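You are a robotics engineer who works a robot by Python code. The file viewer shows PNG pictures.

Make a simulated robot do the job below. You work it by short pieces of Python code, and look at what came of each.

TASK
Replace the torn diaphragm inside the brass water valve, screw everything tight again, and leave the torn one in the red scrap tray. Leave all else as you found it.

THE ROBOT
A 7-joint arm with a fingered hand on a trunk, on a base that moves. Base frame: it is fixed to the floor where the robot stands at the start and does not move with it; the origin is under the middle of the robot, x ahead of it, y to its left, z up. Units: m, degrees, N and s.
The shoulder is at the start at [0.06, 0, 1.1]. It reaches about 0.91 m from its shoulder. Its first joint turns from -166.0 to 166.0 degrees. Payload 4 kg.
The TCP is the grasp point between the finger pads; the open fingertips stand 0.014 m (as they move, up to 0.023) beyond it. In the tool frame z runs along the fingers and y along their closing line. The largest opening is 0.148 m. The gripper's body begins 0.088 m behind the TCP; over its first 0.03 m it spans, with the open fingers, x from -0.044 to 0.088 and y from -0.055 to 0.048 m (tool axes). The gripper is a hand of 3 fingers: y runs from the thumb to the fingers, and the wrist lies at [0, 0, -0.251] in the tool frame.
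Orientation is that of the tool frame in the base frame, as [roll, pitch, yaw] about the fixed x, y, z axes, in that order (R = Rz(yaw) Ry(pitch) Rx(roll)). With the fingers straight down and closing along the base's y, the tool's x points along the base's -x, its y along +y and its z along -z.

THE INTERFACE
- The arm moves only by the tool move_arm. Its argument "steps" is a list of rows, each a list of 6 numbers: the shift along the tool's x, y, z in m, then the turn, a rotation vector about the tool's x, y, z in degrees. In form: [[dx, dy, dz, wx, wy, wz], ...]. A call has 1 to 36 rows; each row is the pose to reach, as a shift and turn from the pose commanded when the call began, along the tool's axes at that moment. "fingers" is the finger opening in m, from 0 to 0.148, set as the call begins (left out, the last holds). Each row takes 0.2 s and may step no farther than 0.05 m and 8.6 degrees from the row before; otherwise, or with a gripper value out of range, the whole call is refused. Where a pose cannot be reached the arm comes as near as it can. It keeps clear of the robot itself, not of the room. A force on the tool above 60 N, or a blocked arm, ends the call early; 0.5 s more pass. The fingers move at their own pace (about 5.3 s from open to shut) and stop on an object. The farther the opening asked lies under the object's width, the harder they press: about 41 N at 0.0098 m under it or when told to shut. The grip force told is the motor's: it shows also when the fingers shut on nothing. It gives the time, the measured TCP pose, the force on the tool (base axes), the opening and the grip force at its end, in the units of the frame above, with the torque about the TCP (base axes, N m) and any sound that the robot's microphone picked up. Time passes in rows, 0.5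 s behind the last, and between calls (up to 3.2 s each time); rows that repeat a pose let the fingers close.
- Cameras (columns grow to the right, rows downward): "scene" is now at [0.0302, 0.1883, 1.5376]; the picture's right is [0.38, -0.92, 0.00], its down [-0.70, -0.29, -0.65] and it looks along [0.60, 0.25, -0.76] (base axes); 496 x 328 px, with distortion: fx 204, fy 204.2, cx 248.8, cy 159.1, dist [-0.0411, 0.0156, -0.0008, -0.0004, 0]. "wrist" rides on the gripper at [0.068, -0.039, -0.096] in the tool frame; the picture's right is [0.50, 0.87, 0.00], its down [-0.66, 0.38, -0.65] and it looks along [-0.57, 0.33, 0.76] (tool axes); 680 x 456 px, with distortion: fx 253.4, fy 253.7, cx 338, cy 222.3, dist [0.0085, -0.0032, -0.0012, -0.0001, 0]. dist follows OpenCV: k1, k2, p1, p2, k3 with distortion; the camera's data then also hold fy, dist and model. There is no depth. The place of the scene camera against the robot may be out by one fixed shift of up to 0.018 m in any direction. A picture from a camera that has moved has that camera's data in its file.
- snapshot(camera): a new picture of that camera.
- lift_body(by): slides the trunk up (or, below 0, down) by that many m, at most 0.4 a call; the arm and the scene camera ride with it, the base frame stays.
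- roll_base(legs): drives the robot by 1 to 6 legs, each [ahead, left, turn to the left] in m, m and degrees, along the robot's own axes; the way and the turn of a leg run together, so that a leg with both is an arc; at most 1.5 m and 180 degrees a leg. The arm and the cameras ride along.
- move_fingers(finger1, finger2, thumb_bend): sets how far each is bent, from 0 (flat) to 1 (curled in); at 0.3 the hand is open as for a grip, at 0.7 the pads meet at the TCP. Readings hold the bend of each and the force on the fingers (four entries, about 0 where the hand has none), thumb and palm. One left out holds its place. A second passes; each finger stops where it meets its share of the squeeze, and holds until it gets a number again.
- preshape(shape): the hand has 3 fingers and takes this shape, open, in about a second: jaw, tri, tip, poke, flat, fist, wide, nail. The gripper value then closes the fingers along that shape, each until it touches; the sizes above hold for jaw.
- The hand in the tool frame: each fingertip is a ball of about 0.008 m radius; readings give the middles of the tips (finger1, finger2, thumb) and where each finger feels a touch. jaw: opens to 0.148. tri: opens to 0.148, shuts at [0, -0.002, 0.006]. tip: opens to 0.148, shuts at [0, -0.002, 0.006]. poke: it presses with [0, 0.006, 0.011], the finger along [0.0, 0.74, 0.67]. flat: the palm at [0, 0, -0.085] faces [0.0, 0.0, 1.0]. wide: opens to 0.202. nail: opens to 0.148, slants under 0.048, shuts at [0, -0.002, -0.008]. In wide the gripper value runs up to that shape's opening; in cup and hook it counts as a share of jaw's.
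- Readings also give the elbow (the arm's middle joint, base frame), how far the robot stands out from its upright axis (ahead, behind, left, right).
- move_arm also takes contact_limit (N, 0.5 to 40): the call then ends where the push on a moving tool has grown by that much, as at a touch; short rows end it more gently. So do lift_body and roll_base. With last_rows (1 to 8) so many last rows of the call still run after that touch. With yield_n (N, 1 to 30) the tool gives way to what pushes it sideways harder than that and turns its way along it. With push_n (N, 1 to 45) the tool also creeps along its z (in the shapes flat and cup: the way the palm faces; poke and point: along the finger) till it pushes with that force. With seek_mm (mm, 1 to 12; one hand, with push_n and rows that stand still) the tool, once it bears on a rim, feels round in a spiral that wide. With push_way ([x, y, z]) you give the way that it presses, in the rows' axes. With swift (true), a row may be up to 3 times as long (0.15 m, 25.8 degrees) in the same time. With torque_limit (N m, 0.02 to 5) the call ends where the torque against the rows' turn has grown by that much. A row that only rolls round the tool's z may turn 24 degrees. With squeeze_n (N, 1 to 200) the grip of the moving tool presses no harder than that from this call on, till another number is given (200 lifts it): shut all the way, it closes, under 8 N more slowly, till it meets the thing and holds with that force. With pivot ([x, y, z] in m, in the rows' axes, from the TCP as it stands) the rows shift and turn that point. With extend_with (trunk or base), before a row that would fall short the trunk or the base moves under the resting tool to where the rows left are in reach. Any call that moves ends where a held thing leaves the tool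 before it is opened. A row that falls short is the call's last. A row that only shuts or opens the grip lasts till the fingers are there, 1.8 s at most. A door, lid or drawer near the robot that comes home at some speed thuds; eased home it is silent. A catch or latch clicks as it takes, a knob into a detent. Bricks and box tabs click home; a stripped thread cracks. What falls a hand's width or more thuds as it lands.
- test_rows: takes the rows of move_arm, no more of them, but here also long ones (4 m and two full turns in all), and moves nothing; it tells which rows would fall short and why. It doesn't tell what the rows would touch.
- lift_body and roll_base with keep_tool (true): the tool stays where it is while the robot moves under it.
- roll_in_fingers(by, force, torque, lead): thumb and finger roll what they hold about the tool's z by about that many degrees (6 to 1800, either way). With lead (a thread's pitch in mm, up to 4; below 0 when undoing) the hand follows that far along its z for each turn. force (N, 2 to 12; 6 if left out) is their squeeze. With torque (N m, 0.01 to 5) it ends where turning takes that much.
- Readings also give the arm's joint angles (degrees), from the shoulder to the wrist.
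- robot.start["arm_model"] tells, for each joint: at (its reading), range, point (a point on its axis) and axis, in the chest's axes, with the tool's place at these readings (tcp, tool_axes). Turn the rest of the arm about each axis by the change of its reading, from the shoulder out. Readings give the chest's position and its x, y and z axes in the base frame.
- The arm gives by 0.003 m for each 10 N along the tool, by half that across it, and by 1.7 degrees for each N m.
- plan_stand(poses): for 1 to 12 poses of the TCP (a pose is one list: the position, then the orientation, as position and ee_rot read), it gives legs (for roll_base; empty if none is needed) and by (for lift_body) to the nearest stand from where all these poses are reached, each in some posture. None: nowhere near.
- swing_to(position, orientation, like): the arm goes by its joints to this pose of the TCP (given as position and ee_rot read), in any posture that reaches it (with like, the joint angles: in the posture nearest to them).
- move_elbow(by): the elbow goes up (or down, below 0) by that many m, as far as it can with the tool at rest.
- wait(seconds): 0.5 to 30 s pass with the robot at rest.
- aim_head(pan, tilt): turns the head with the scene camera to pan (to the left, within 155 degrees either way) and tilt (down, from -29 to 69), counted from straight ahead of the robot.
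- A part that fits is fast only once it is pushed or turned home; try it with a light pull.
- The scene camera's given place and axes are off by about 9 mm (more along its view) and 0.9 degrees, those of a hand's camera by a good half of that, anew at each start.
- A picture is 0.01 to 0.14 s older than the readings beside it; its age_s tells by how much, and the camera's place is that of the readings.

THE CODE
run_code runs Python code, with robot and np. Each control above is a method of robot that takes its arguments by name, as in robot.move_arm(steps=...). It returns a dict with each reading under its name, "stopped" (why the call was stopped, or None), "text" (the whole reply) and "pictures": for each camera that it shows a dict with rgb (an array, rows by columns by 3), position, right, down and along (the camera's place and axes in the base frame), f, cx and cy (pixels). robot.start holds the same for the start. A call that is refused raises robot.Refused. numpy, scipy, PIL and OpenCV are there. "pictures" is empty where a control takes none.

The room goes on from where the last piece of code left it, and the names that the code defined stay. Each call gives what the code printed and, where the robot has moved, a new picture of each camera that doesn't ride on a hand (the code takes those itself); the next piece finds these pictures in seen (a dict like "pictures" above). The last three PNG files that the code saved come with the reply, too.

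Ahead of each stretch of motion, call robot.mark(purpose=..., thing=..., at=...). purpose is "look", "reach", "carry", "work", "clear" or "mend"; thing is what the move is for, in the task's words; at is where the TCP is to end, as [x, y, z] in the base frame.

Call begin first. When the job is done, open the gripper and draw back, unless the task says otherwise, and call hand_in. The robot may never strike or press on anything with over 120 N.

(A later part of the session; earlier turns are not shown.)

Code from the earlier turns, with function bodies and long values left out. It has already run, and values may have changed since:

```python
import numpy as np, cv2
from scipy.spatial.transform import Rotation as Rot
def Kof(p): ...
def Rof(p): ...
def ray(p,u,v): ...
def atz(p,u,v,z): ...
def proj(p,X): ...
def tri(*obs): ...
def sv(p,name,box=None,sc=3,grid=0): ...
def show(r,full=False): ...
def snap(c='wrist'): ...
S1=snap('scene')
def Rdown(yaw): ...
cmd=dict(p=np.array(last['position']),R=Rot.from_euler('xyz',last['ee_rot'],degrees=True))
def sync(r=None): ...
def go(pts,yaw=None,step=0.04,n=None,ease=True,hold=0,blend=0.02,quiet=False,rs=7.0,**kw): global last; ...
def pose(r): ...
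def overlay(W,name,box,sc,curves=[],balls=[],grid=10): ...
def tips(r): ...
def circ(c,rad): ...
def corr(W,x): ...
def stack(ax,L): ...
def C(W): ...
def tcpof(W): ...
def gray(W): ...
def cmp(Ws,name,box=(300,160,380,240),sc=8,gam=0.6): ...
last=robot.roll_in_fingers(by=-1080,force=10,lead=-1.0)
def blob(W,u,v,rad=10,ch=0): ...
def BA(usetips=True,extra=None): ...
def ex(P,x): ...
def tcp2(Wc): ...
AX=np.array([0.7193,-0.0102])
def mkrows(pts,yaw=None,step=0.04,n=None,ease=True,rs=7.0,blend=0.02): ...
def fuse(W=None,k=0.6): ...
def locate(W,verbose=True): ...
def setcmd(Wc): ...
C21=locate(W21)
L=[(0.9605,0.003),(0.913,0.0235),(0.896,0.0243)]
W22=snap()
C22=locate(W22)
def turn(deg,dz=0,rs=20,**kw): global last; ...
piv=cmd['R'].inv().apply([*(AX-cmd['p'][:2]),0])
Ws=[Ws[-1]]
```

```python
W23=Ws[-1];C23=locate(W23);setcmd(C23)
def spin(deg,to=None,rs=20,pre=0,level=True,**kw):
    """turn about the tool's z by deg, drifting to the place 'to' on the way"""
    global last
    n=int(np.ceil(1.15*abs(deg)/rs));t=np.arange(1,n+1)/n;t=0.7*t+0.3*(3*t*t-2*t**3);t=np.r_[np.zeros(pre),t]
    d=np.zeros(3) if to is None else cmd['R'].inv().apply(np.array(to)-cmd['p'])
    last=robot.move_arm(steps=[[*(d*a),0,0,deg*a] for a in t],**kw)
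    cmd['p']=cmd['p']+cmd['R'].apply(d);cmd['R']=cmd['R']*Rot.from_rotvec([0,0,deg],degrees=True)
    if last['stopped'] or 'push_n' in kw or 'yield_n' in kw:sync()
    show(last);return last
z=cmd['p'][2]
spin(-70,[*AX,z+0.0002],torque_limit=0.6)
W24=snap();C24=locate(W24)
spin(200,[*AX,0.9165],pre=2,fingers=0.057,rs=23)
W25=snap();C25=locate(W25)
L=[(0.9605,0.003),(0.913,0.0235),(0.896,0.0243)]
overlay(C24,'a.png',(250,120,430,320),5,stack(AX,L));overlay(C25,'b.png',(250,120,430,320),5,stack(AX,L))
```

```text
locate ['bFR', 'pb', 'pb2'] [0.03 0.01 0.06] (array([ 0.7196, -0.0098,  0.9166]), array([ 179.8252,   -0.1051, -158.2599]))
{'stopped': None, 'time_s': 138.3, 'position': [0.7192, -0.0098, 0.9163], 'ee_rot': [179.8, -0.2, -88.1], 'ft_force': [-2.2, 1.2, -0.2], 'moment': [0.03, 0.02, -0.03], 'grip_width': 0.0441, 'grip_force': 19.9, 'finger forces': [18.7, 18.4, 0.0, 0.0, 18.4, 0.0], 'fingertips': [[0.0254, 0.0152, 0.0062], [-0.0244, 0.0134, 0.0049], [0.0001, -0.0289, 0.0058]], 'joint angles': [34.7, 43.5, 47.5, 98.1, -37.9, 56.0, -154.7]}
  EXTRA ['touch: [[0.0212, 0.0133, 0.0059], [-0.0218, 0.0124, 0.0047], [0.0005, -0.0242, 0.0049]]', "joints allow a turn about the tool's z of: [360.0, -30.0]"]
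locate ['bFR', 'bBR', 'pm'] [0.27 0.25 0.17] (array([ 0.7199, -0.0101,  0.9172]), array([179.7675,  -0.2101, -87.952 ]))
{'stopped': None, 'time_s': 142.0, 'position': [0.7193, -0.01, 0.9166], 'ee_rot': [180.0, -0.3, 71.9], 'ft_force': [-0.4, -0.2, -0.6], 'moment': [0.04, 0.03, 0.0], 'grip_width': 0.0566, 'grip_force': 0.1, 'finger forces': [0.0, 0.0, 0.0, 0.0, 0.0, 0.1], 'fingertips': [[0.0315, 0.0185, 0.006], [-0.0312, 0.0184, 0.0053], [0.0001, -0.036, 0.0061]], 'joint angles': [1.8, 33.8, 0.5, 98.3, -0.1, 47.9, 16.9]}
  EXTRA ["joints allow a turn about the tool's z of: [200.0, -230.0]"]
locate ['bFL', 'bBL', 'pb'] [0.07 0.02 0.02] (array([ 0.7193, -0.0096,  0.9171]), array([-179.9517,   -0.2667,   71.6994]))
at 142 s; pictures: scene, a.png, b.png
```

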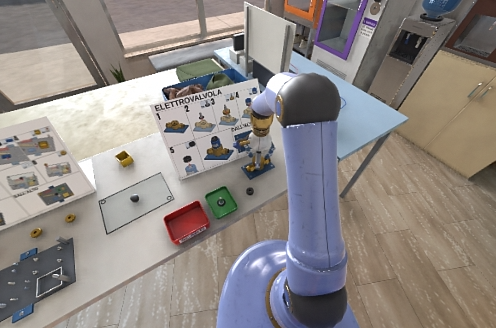

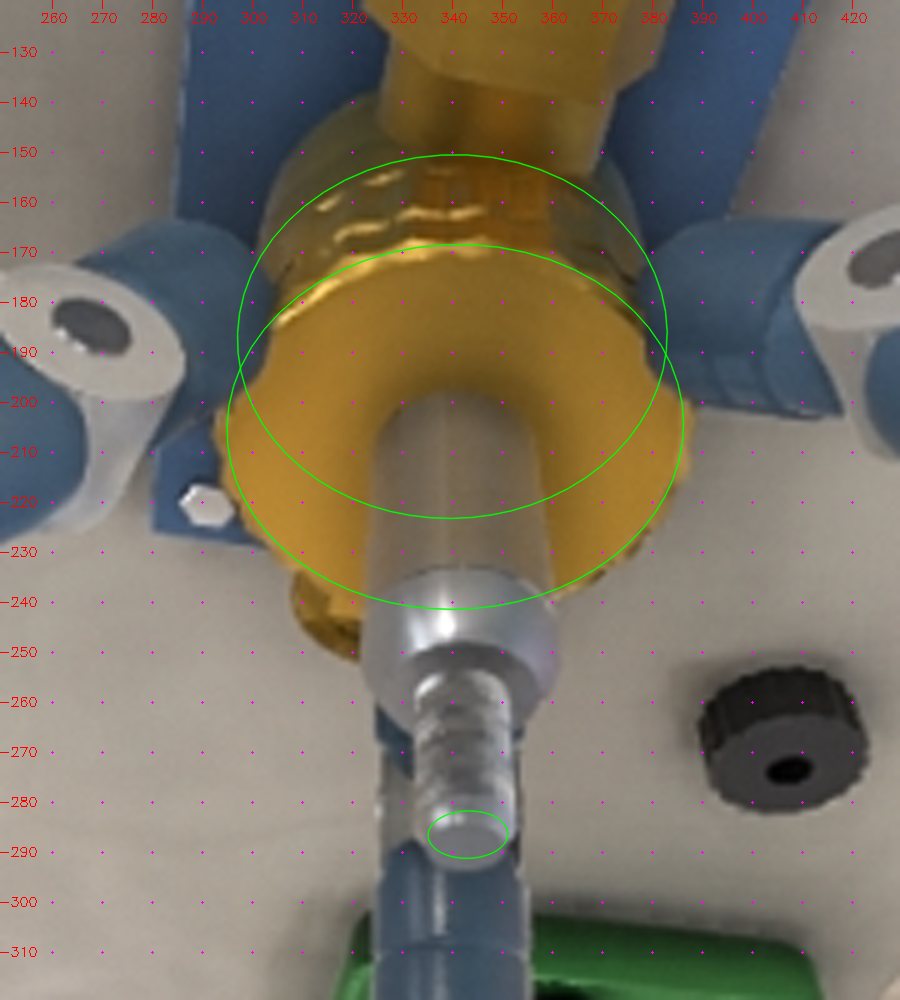

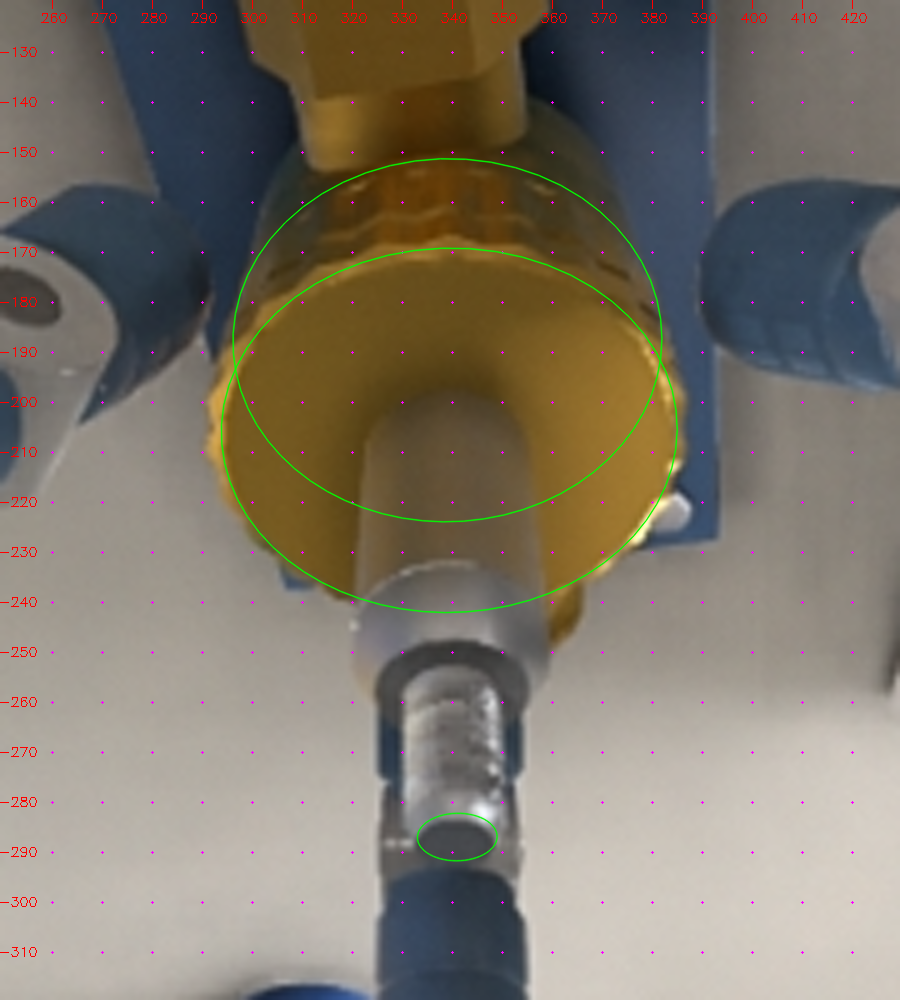

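```python
last=robot.roll_in_fingers(by=-1200,force=12,lead=-1.7);show(last,True)
r26=last;W26=snap();C26=locate(W26)
overlay(C26,'a.png',(250,120,430,320),5,stack(AX,L));sv(W26,'b.png',sc=2,grid=20)
```

```text
time_s: 208.1
position: [0.7198, -0.0116, 0.9253]
ee_rot: [179.6, -0.7, -77.8]
ft_force: [-0.2, -0.2, -2.1]
moment: [0.02, -0.01, -0.01]
grip_width: 0.0441
grip_force: 12.2
shape: tip
bend: [0.59, 0.58, 0.58]
finger forces: [11.0, 10.5, 0.0, 0.0, 10.7, 0.1]
fingertips: [[0.0251, 0.014, 0.0056], [-0.0256, 0.0156, 0.0065], [-0.0001, -0.0302, 0.0063]]
touch: [[0.0198, 0.0104, 0.0053], [-0.0223, 0.0126, 0.0062], [-0.0003, -0.0243, 0.0064]]
joint angles: [32.9, 41.5, 44.8, 97.6, -35.0, 56.0, -167.0]
elbow: [0.4549, -0.1104, 1.3315]
trunk travel left (down, up): [-0.533, 0.057]
robot x, y, heading: [0.1762, 0.0019, -0.2]
stands out: [0.619, 0.309, 0.323, 0.262]
chest position: [0.1781, -0.0008, 1.098]
chest axes: [[1.0, 0.0, -0.0002], [0.0, 1.0, 0.0], [0.0002, 0.0, 1.0]]
head pan, tilt: [-12.0, 50.0]
fingers rolled: -1110.0
strokes: 7
stopped: it has come off its thread and is still held
locate ['bFR', 'bBR', 'pb', 'pm'] [0.08 0.17 0.25 0.23] (array([ 0.7205, -0.0117,  0.9247]), array([179.7583,  -0.6953, -77.7571]))
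at 208 s; pictures: scene, a.png, b.png
```

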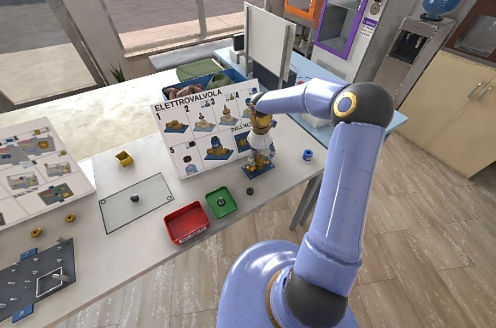

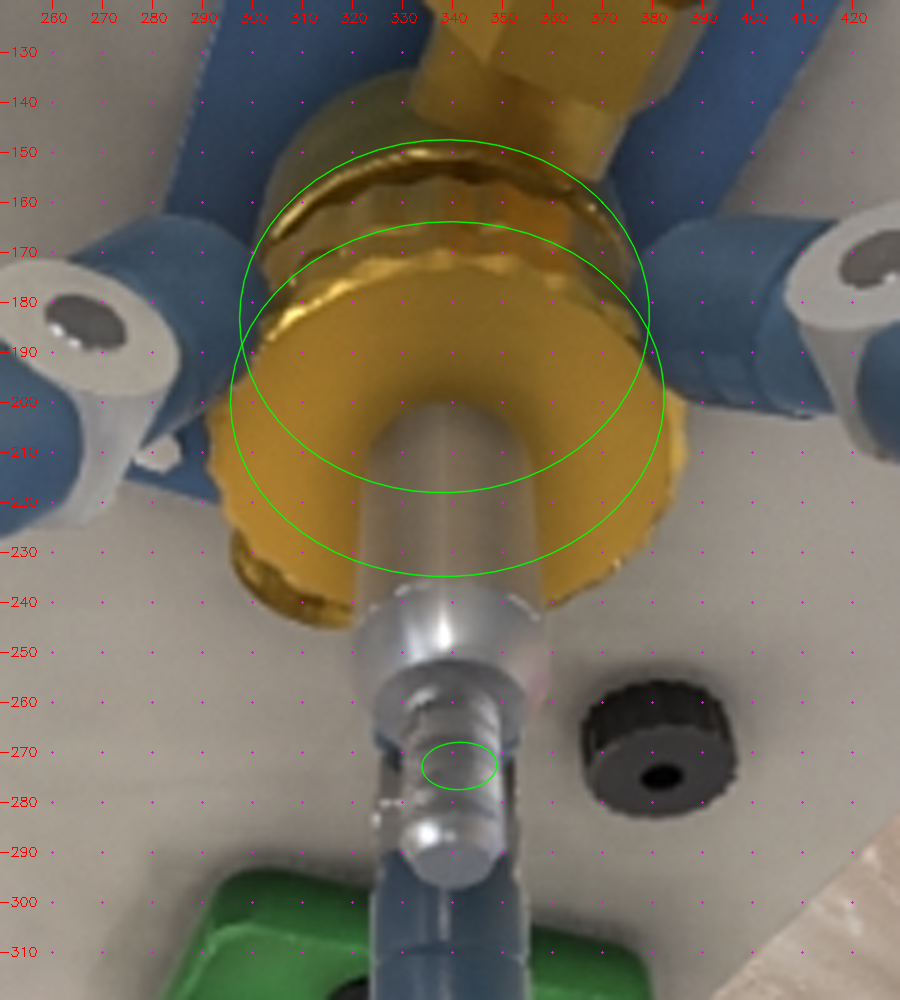

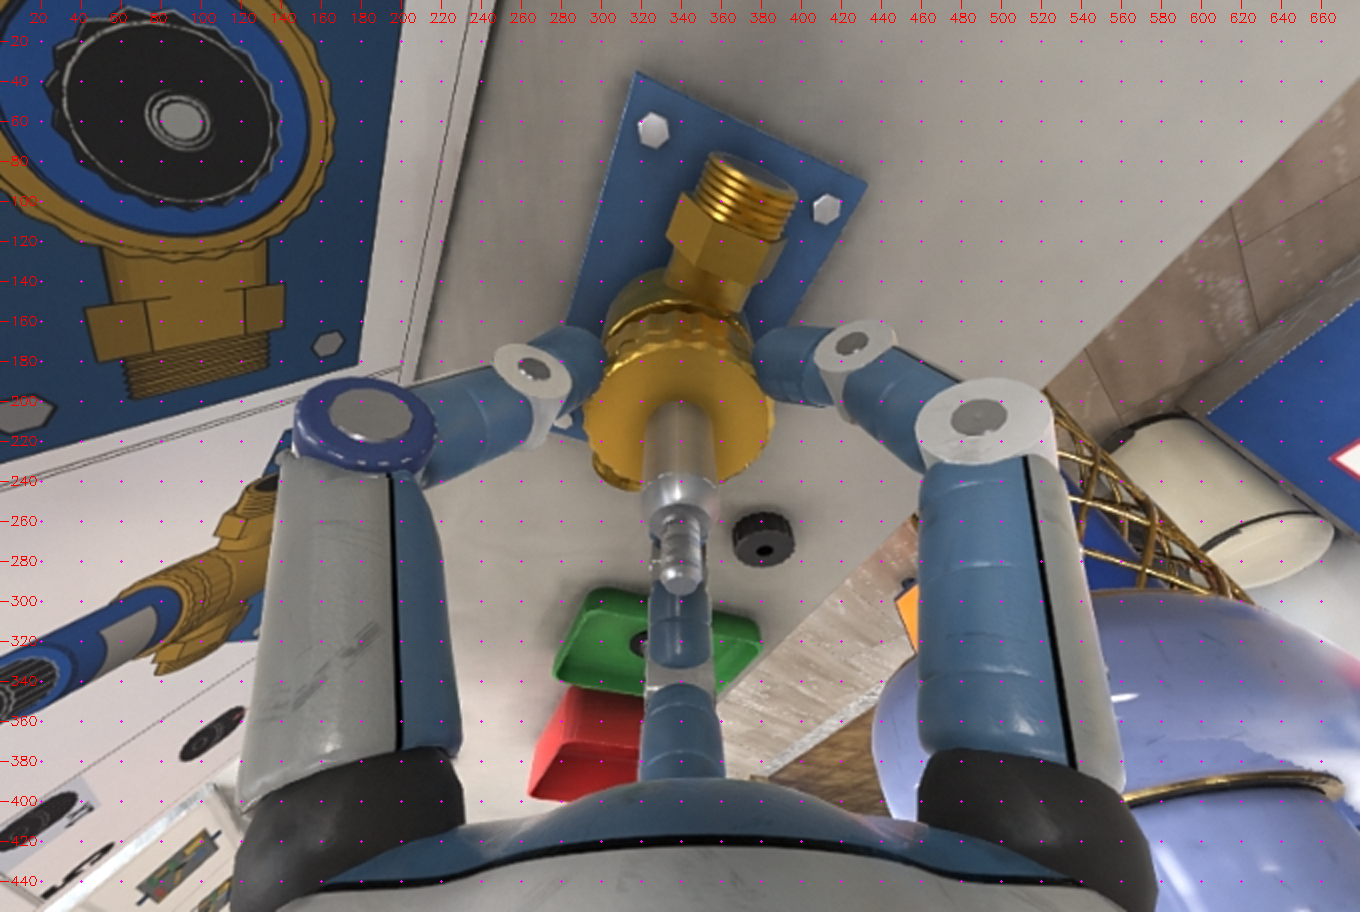

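```python
BON=np.array([0.688,-0.135])
robot.mark(purpose='carry',thing='brass bonnet of the valve',at=[*BON,0.880])
setcmd(C26)
go([[*AX,0.932],[*AX,0.972]],yaw=275,step=0.005,ease=False,contact_limit=8,squeeze_n=15)
W27=snap();C27=locate(W27);sv(W27,'a.png',(250,80,430,320),5,10)
S27=snap('scene');sv(S27,'b.png',(225,120,295,185),14,10)
```

```text
{'stopped': None, 'time_s': 210.6, 'position': [0.7183, -0.0088, 0.9729], 'ee_rot': [179.6, 0.2, -84.7], 'ft_force': [-0.9, -0.7, -2.3], 'moment': [0.0, -0.02, -0.04], 'grip_width': 0.0441, 'grip_force': 15.3, 'finger forces': [12.6, 12.6, 0.0, 0.1, 12.8, 0.0], 'fingertips': [[0.025, 0.0153, 0.0058], [-0.0267, 0.0144, 0.0059], [-0.0002, -0.029, 0.0063]], 'joint angles': [34.2, 36.8, 46.6, 95.3, -29.5, 61.4, -163.8]}
  EXTRA ['touch: [[0.0211, 0.012, 0.0058], [-0.0214, 0.0116, 0.0054], [-0.0005, -0.0244, 0.007]]', "joints allow a turn about the tool's z of: [360.0, -30.0]"]
locate ['bFR', 'bBR', 'pb', 'pb2', 'pm'] [0.02 0.06 0.06 0.21 0.67] (array([ 0.7186, -0.009 ,  0.973 ]), array([179.7149,   0.1253, -84.8822]))
at 211 s; pictures: scene, a.png, b.png
```

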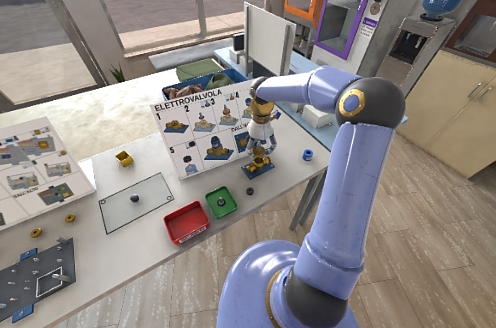

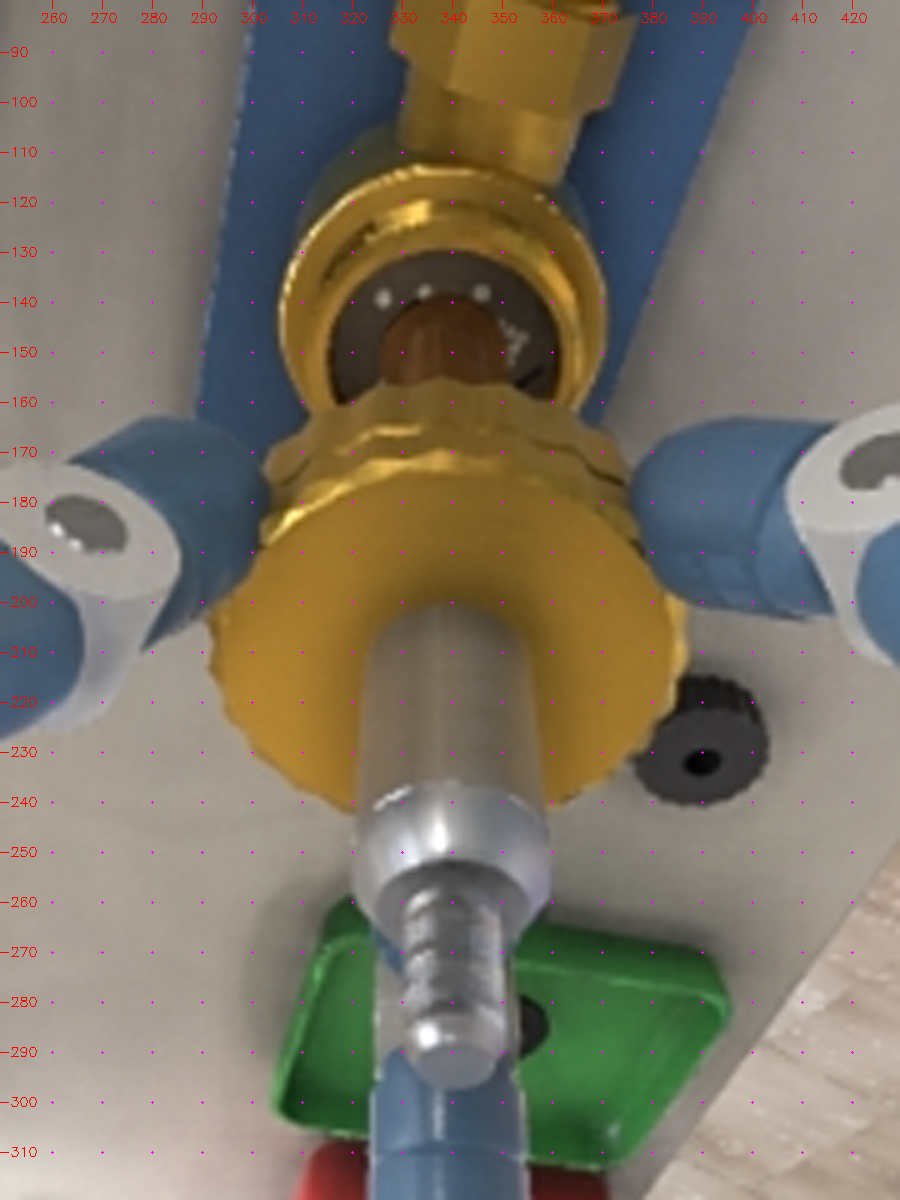

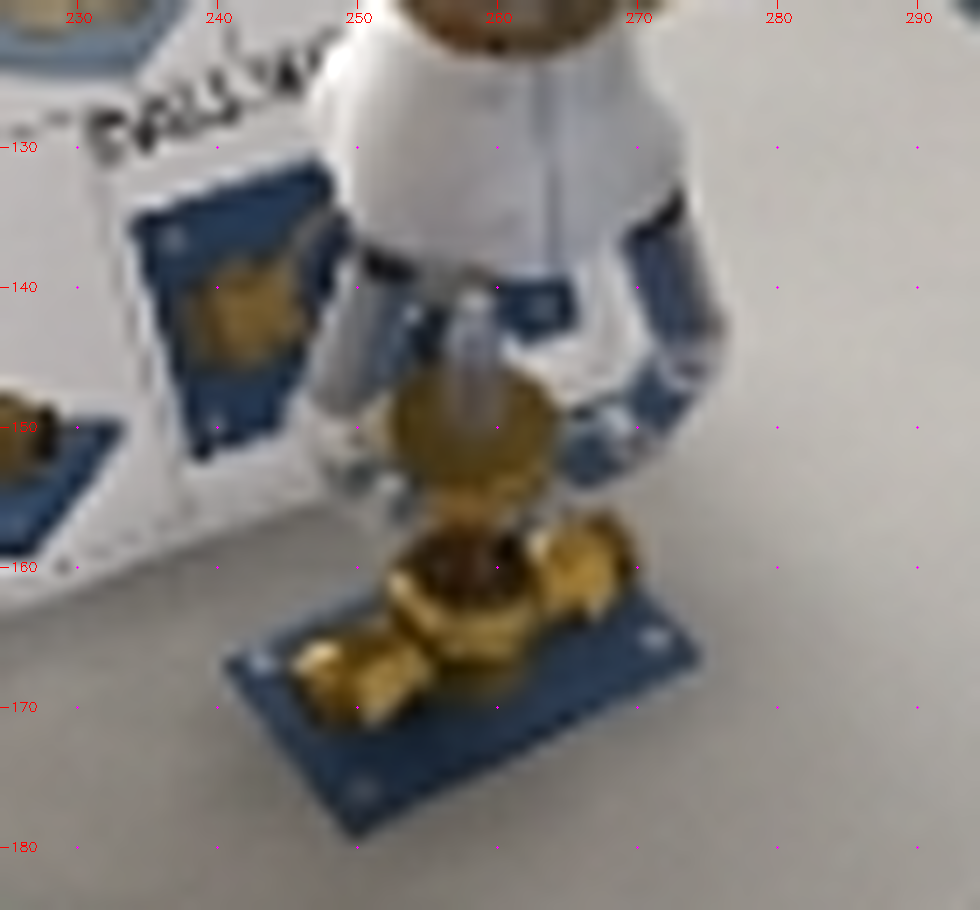

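```python
setcmd(C27)
go([[*BON,0.975],[*BON,0.886]],yaw=210,blend=[0.04],rs=8.3)
W28=snap();C28=locate(W28);fuse(W28,0.7)
sv(W28,'a.png',sc=2,grid=20)
p0=cmd['p'].copy()
go([p0[0],p0[1],0.874],yaw=210,step=0.0013,ease=False,contact_limit=3)
r29=last;W29=snap();print(tcpof(W29));C29=locate(W29)
cmp((W27,W28,W29),'b.png',(280,140,400,310),4,0.9)
```

```text
{'stopped': None, 'time_s': 213.6, 'position': [0.6883, -0.1353, 0.8852], 'ee_rot': [-179.6, 0.2, -150.0], 'ft_force': [0.6, 0.7, -2.3], 'moment': [-0.01, -0.01, 0.01], 'grip_width': 0.0441, 'grip_force': 14.9, 'finger forces': [12.6, 12.6, 0.0, 0.1, 12.9, 0.0], 'fingertips': [[0.025, 0.0153, 0.0058], [-0.0267, 0.0144, 0.0059], [-0.0002, -0.029, 0.0063]], 'joint angles': [36.9, 38.5, 26.7, 102.2, -23.5, 44.5, -118.3]}
  EXTRA ['touch: [[0.0203, 0.0118, 0.0058], [-0.0223, 0.0115, 0.0058], [-0.0007, -0.0239, 0.0061]]', "joints allow a turn about the tool's z of: [360.0, -80.0]"]
locate ['pb3'] [0.11] (array([ 0.688 , -0.1353,  0.8856]), array([-179.6684,    0.1997, -150.0542]))
cmd [ 0.688  -0.1356  0.8851] [-179.7418    0.1331 -150.0216]
{'stopped': "stopped in row 9: the force on the tool changed by as much as was asked; the commanded pose now lies on the row's line, as far along as the tool got", 'time_s': 216.0, 'position': [0.687, -0.1367, 0.877], 'ee_rot': [179.9, -0.1, -150.0], 'ft_force': [0.6, -0.1, -0.9], 'moment': [0.03, -0.01, 0.01], 'grip_width': 0.0441, 'grip_force': 15.0, 'finger forces': [13.6, 13.2, 0.0, 0.0, 14.0, 0.0], 'fingertips': [[0.0252, 0.0141, 0.0061], [-0.0269, 0.0154, 0.0054], [-0.0002, -0.029, 0.0063]], 'joint angles': [36.6, 39.5, 26.3, 102.0, -23.9, 44.2, -118.1]}
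  EXTRA ['touch: [[0.0213, 0.0109, 0.0058], [-0.0207, 0.0126, 0.0049], [0.0001, -0.0247, 0.0056]]', "joints allow a turn about the tool's z of: [350.0, -80.0]", "stopped in row 9: the force on the tool changed by as much as was asked; the commanded pose now lies on the row's line, as far along as the tool got"]
(array([ 0.6878, -0.1362,  0.8773]), array([ 179.9876,   -0.1502, -150.0972]))
locate ['bBL', 'pb3'] [0.63 0.75] (array([ 0.688 , -0.1354,  0.8771]), array([-179.9815,   -0.1399, -150.0784]))
at 216 s; pictures: scene, a.png, b.png
```

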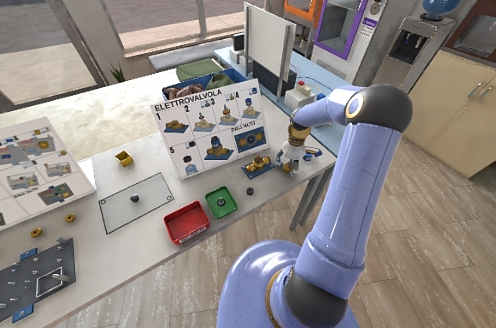

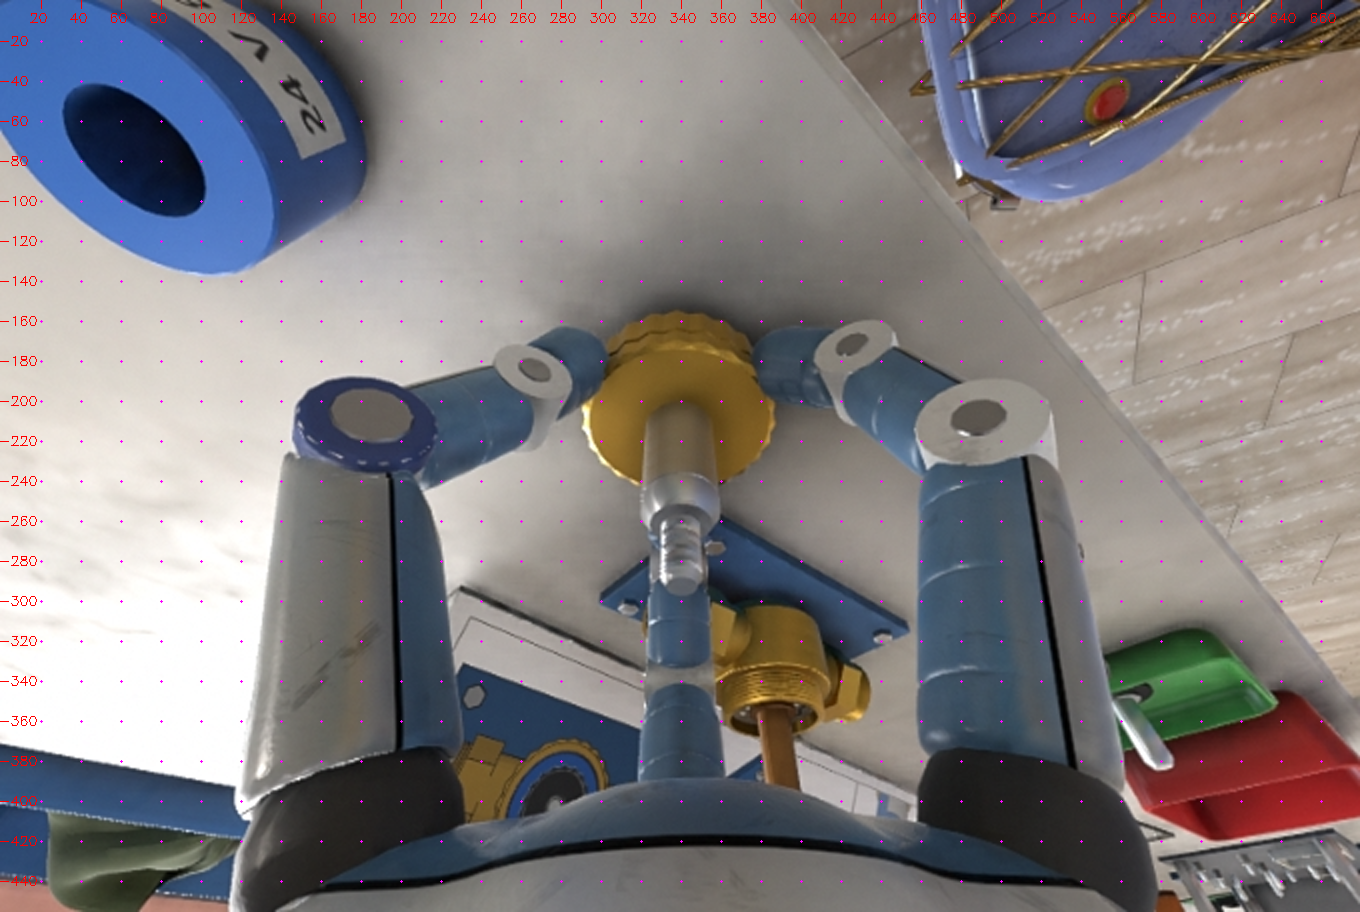

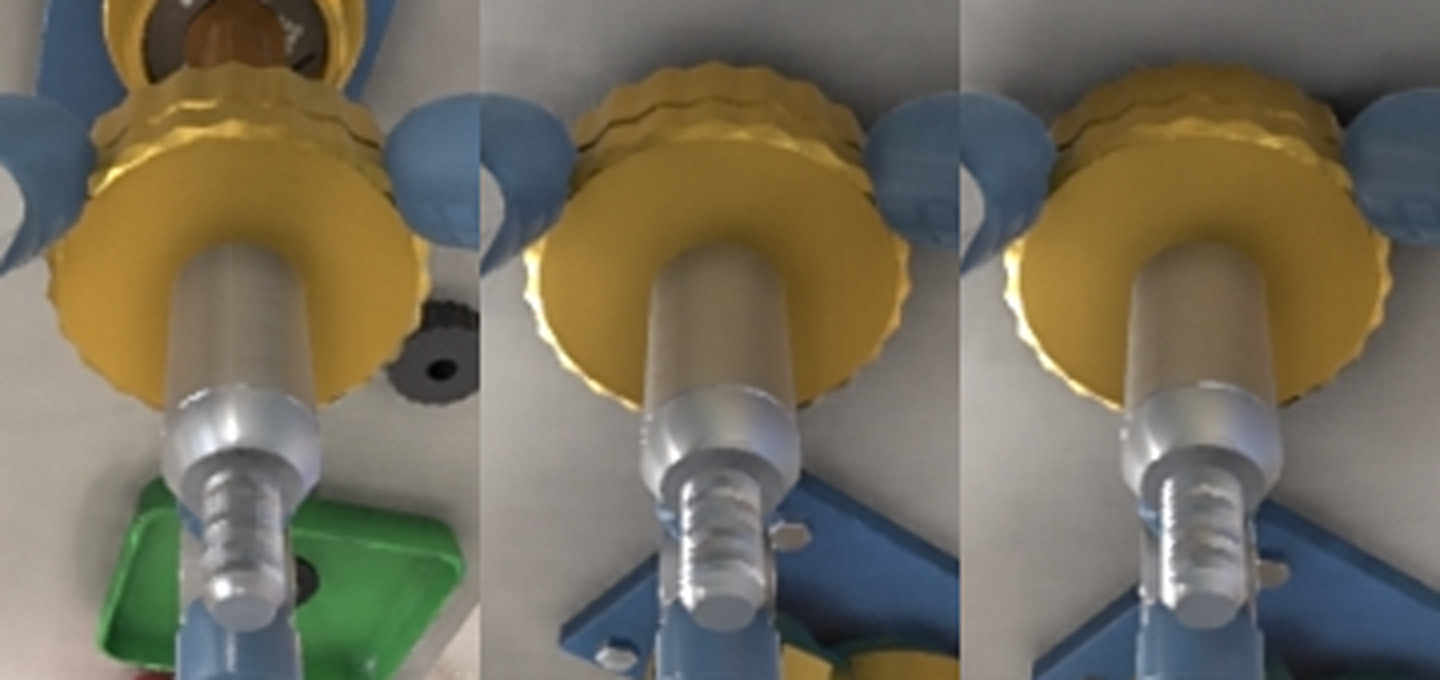

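```python
def go(pts,yaw=None,step=0.04,n=None,ease=True,hold=0,blend=0.02,quiet=False,rs=7.0,pre=0,**kw):
    global last
    rows,p,R=mkrows(pts,yaw,step,n,ease,rs=rs,blend=blend)
    rows=[[0]*6]*pre+rows.tolist()+[rows[-1].tolist()]*hold
    last=robot.move_arm(steps=rows,**kw)
    cmd['p']=p;cmd['R']=R
    if last['stopped'] or 'push_n' in kw or 'yield_n' in kw: sync()
    if not quiet: show(last)
    return last
BONP=np.array([0.6877,-0.1359,0.8771]);cmd['p']=BONP.copy();cmd['R']=Rot.from_euler('xyz',[180,-0.08,-150.05],degrees=True)
robot.mark(purpose='clear',thing='brass bonnet of the valve',at=[*BONP[:2],0.905])
go([*BONP[:2],0.905],pre=3,n=2,ease=False,fingers=0.06)
W30=snap()
robot.mark(purpose='reach',thing='torn diaphragm',at=[*AX,0.93])
go([[*BONP[:2],0.975],[*AX,0.975],[*AX,0.962]],yaw=170,blend=[0.03,0.01],fingers=0.032)
W31=snap();C31=locate(W31)
L=[(0.936,0.004),(0.900,0.015),(0.906,0.0165),(0.906,0.019),(0.897,0.0235)]
overlay(C31,'a.png',(280,100,400,240),8,stack(AX,L));sv(W31,'b.png',(280,100,400,240),8,10);sv(W30,'c.png',sc=2,grid=20)
```

```text
{'stopped': None, 'time_s': 218.8, 'position': [0.6896, -0.1363, 0.904], 'ee_rot': [179.9, -0.1, -150.0], 'ft_force': [-0.1, 0.0, -0.3], 'moment': [0.04, 0.01, 0.01], 'grip_width': 0.0596, 'grip_force': 0.0, 'finger forces': [0.0, 0.1, 0.0, 0.1, 0.1, 0.0], 'fingertips': [[0.0329, 0.0192, 0.0059], [-0.0331, 0.019, 0.0062], [0.0002, -0.0372, 0.0061]], 'joint angles': [37.6, 36.9, 27.7, 101.1, -22.3, 47.7, -119.3]}
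  EXTRA ["joints allow a turn about the tool's z of: [350.0, -80.0]"]
{'stopped': None, 'time_s': 221.0, 'position': [0.7195, -0.0094, 0.9599], 'ee_rot': [179.9, -0.2, 170.1], 'ft_force': [0.3, -0.5, -0.3], 'moment': [0.0, 0.01, 0.0], 'grip_width': 0.031, 'grip_force': 0.1, 'finger forces': [0.1, 0.0, 0.0, 0.1, 0.0, 0.0], 'fingertips': [[0.0213, 0.0115, 0.0066], [-0.0204, 0.0123, 0.0058], [-0.0002, -0.024, 0.0063]], 'joint angles': [18.0, 31.7, 22.7, 96.0, -14.1, 55.3, -70.4]}
  EXTRA ["joints allow a turn about the tool's z of: [300.0, -140.0]"]
locate ['bFR', 'bFL', 'pb', 'pb2', 'pb4', 'pm'] [0.09 0.08 0.08 0.07 0.24 0.29] (array([ 0.7187, -0.0094,  0.9607]), array([179.8675,  -0.2403, 170.063 ]))
at 221 s; pictures: scene, a.png, b.png, c.png
```

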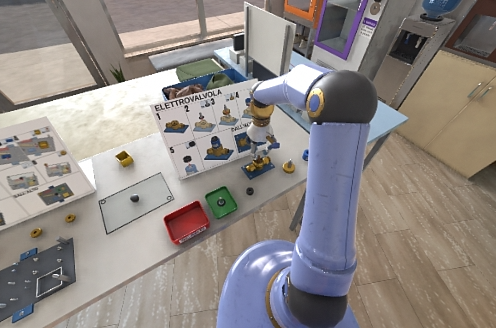

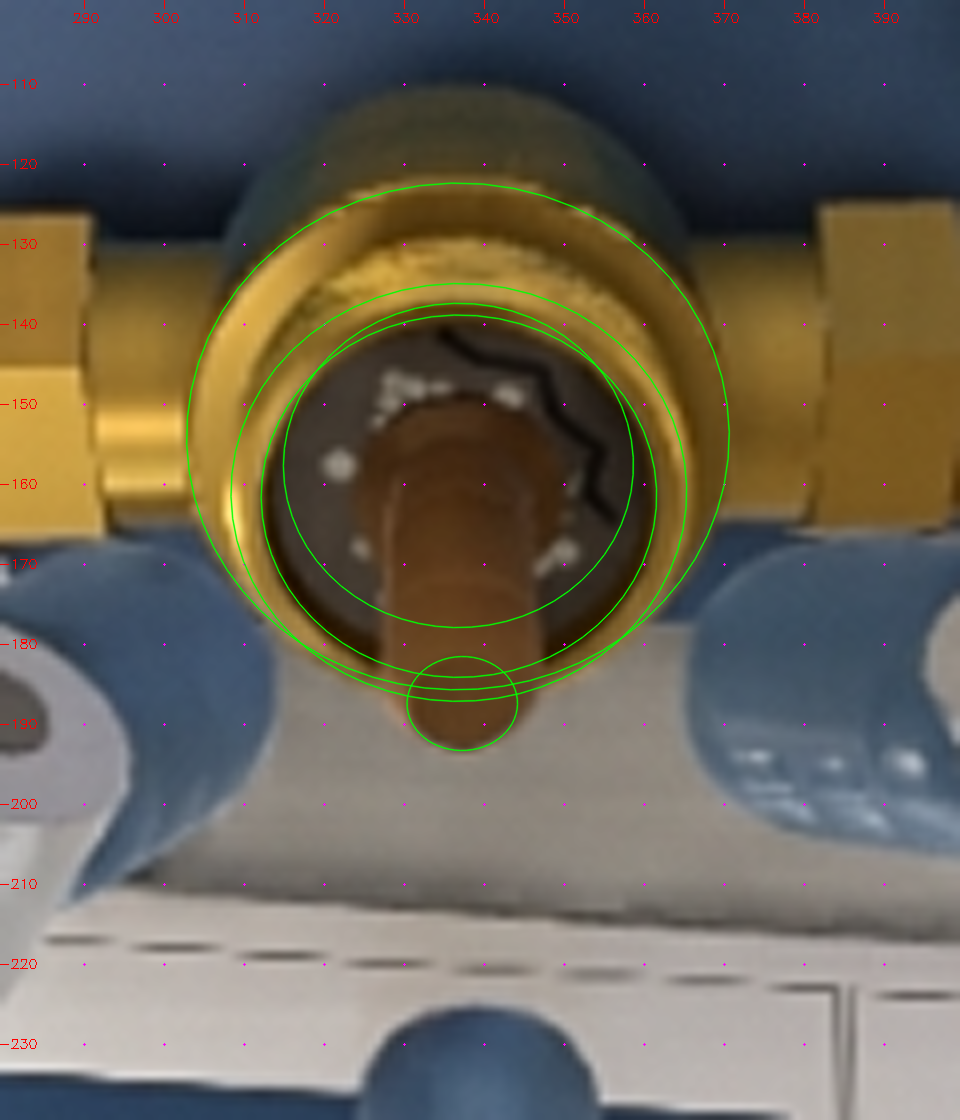

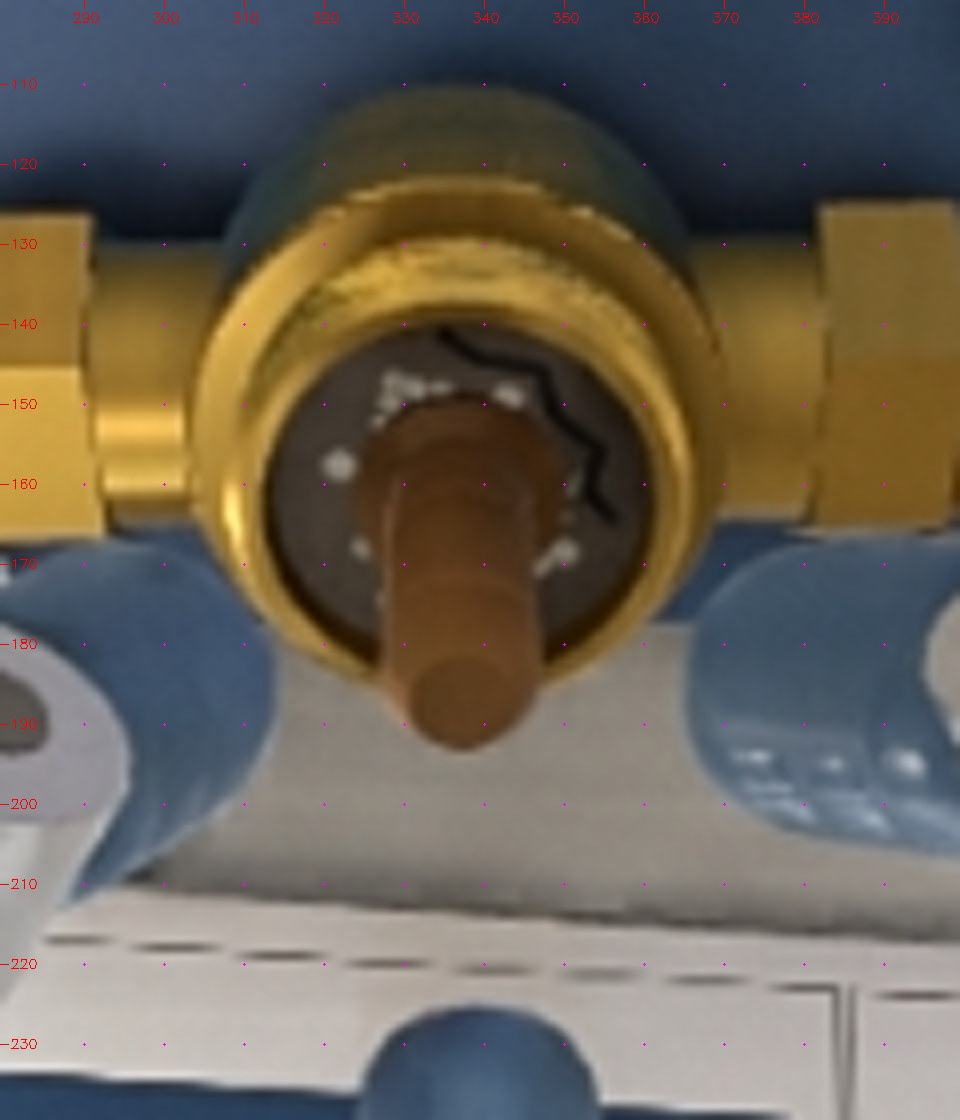

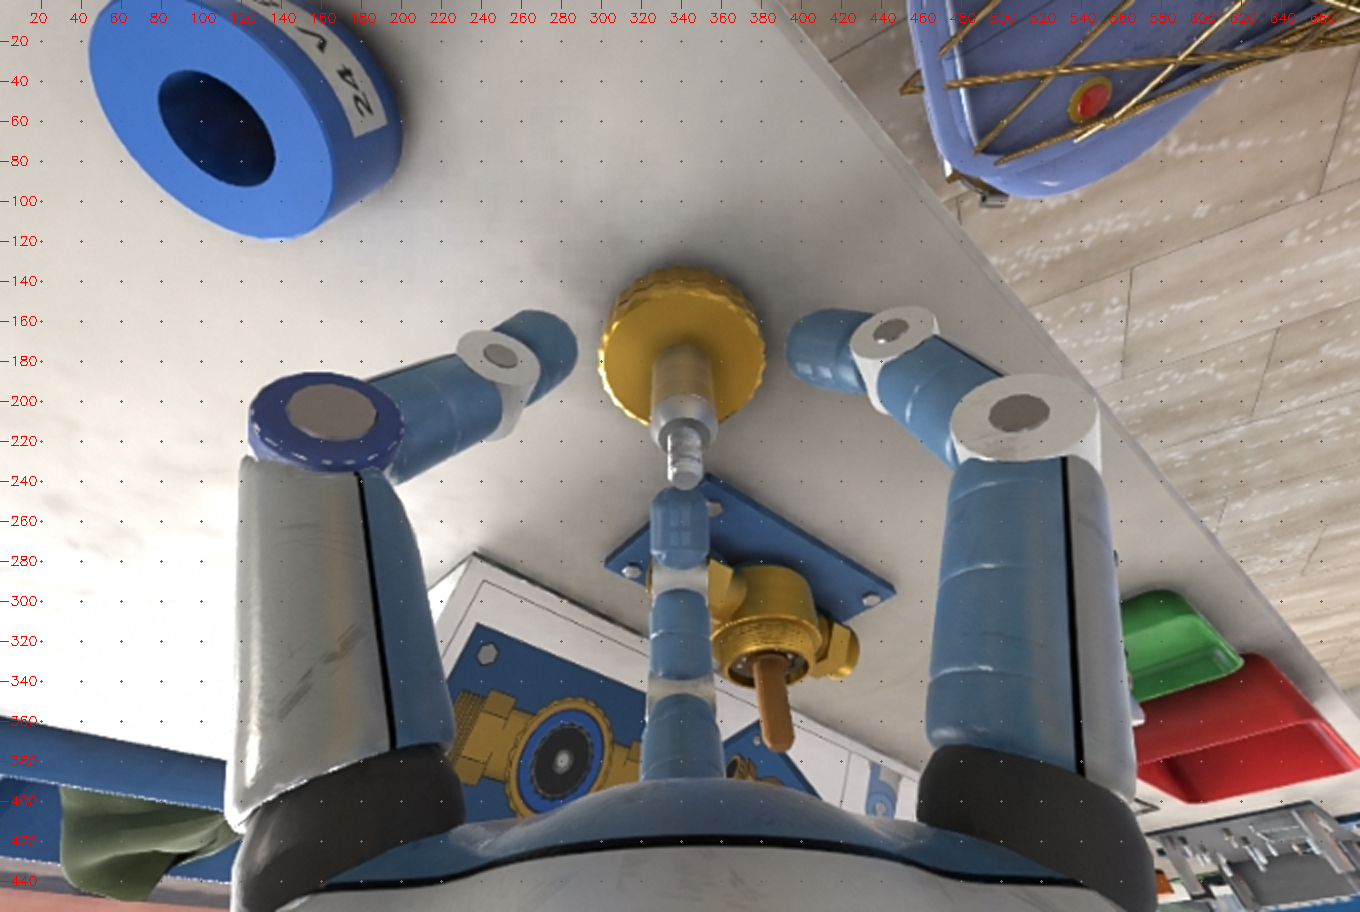

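```python
setcmd(C31)
go([*AX,0.931],yaw=170,step=0.016,fingers=0.024)
W32=snap();C32=locate(W32);setcmd(C32)
go([*AX,0.931],n=1,hold=2,fingers=0.0,squeeze_n=8)
r33=last;W33=snap();C33=locate(W33)
cmp((W32,W33),'a.png',(290,130,390,260),7,0.8)
S33=snap('scene');sv(S1,'b.png',(150,175,250,255),11,10)
for z in (0.895,0.9):print([atz(S1,u,v,z) for u,v in((162,217),(199,199),(210.5,226),(173,245))])
print(atz(S1,220.2,198,0.899))
```

```text
{'stopped': None, 'time_s': 222.1, 'position': [0.7189, -0.0105, 0.9328], 'ee_rot': [179.9, 0.2, 170.3], 'ft_force': [-0.2, 0.4, 0.4], 'moment': [-0.02, -0.01, -0.02], 'grip_width': 0.0245, 'grip_force': 0.0, 'finger forces': [0.0, 0.0, 0.1, 0.1, 0.0, 0.0], 'fingertips': [[0.0136, 0.008, 0.0043], [-0.0138, 0.0076, 0.0032], [-0.0003, -0.0177, 0.0053]], 'joint angles': [17.5, 34.0, 21.8, 98.0, -15.4, 50.8, -69.6]}
  EXTRA ["joints allow a turn about the tool's z of: [300.0, -140.0]"]
locate ['bFR', 'bFL', 'pb', 'pb2', 'pm'] [0.08 0.15 0.1  0.1  0.23] (array([ 0.7185, -0.0105,  0.9319]), array([179.9457,   0.1874, 170.1332]))
{'stopped': None, 'time_s': 223.2, 'position': [0.7202, -0.011, 0.9316], 'ee_rot': [179.9, 0.3, 170.3], 'ft_force': [-0.3, 0.2, 0.0], 'moment': [0.02, 0.04, 0.01], 'grip_width': 0.0092, 'grip_force': 5.4, 'finger forces': [2.8, 2.6, 0.0, 0.0, 2.4, 0.0], 'fingertips': [[0.011, 0.0059, 0.0058], [-0.0098, 0.0061, 0.0062], [-0.0005, -0.0133, 0.0063]], 'joint angles': [17.4, 34.2, 21.7, 97.7, -15.5, 50.8, -69.5]}
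  EXTRA ['mean force: [-0.01, -0.01, 0.51]', 'touch: [[0.0062, 0.0016, 0.0056], [-0.0043, 0.0024, 0.0057], [0.0005, -0.007, 0.0063]]', "joints allow a turn about the tool's z of: [300.0, -140.0]"]
locate ['bFR', 'bFL', 'pb', 'pb2', 'pm'] [0.18 0.06 0.04 0.11 0.14] (array([ 0.72  , -0.0106,  0.9312]), array([179.9519,   0.3108, 170.1528]))
[array([0.5521, 0.3554, 0.895 ]), array([0.5955, 0.2298, 0.895 ]), array([0.4885, 0.1989, 0.895 ]), array([0.4515, 0.3173, 0.895 ])]
[array([0.5495, 0.3537, 0.9   ]), array([0.5925, 0.2291, 0.9   ]), array([0.4864, 0.1984, 0.9   ]), array([0.4496, 0.3158, 0.9   ])]
[0.5818 0.1556 0.899 ]
at 223 s; pictures: scene, a.png, b.png
```

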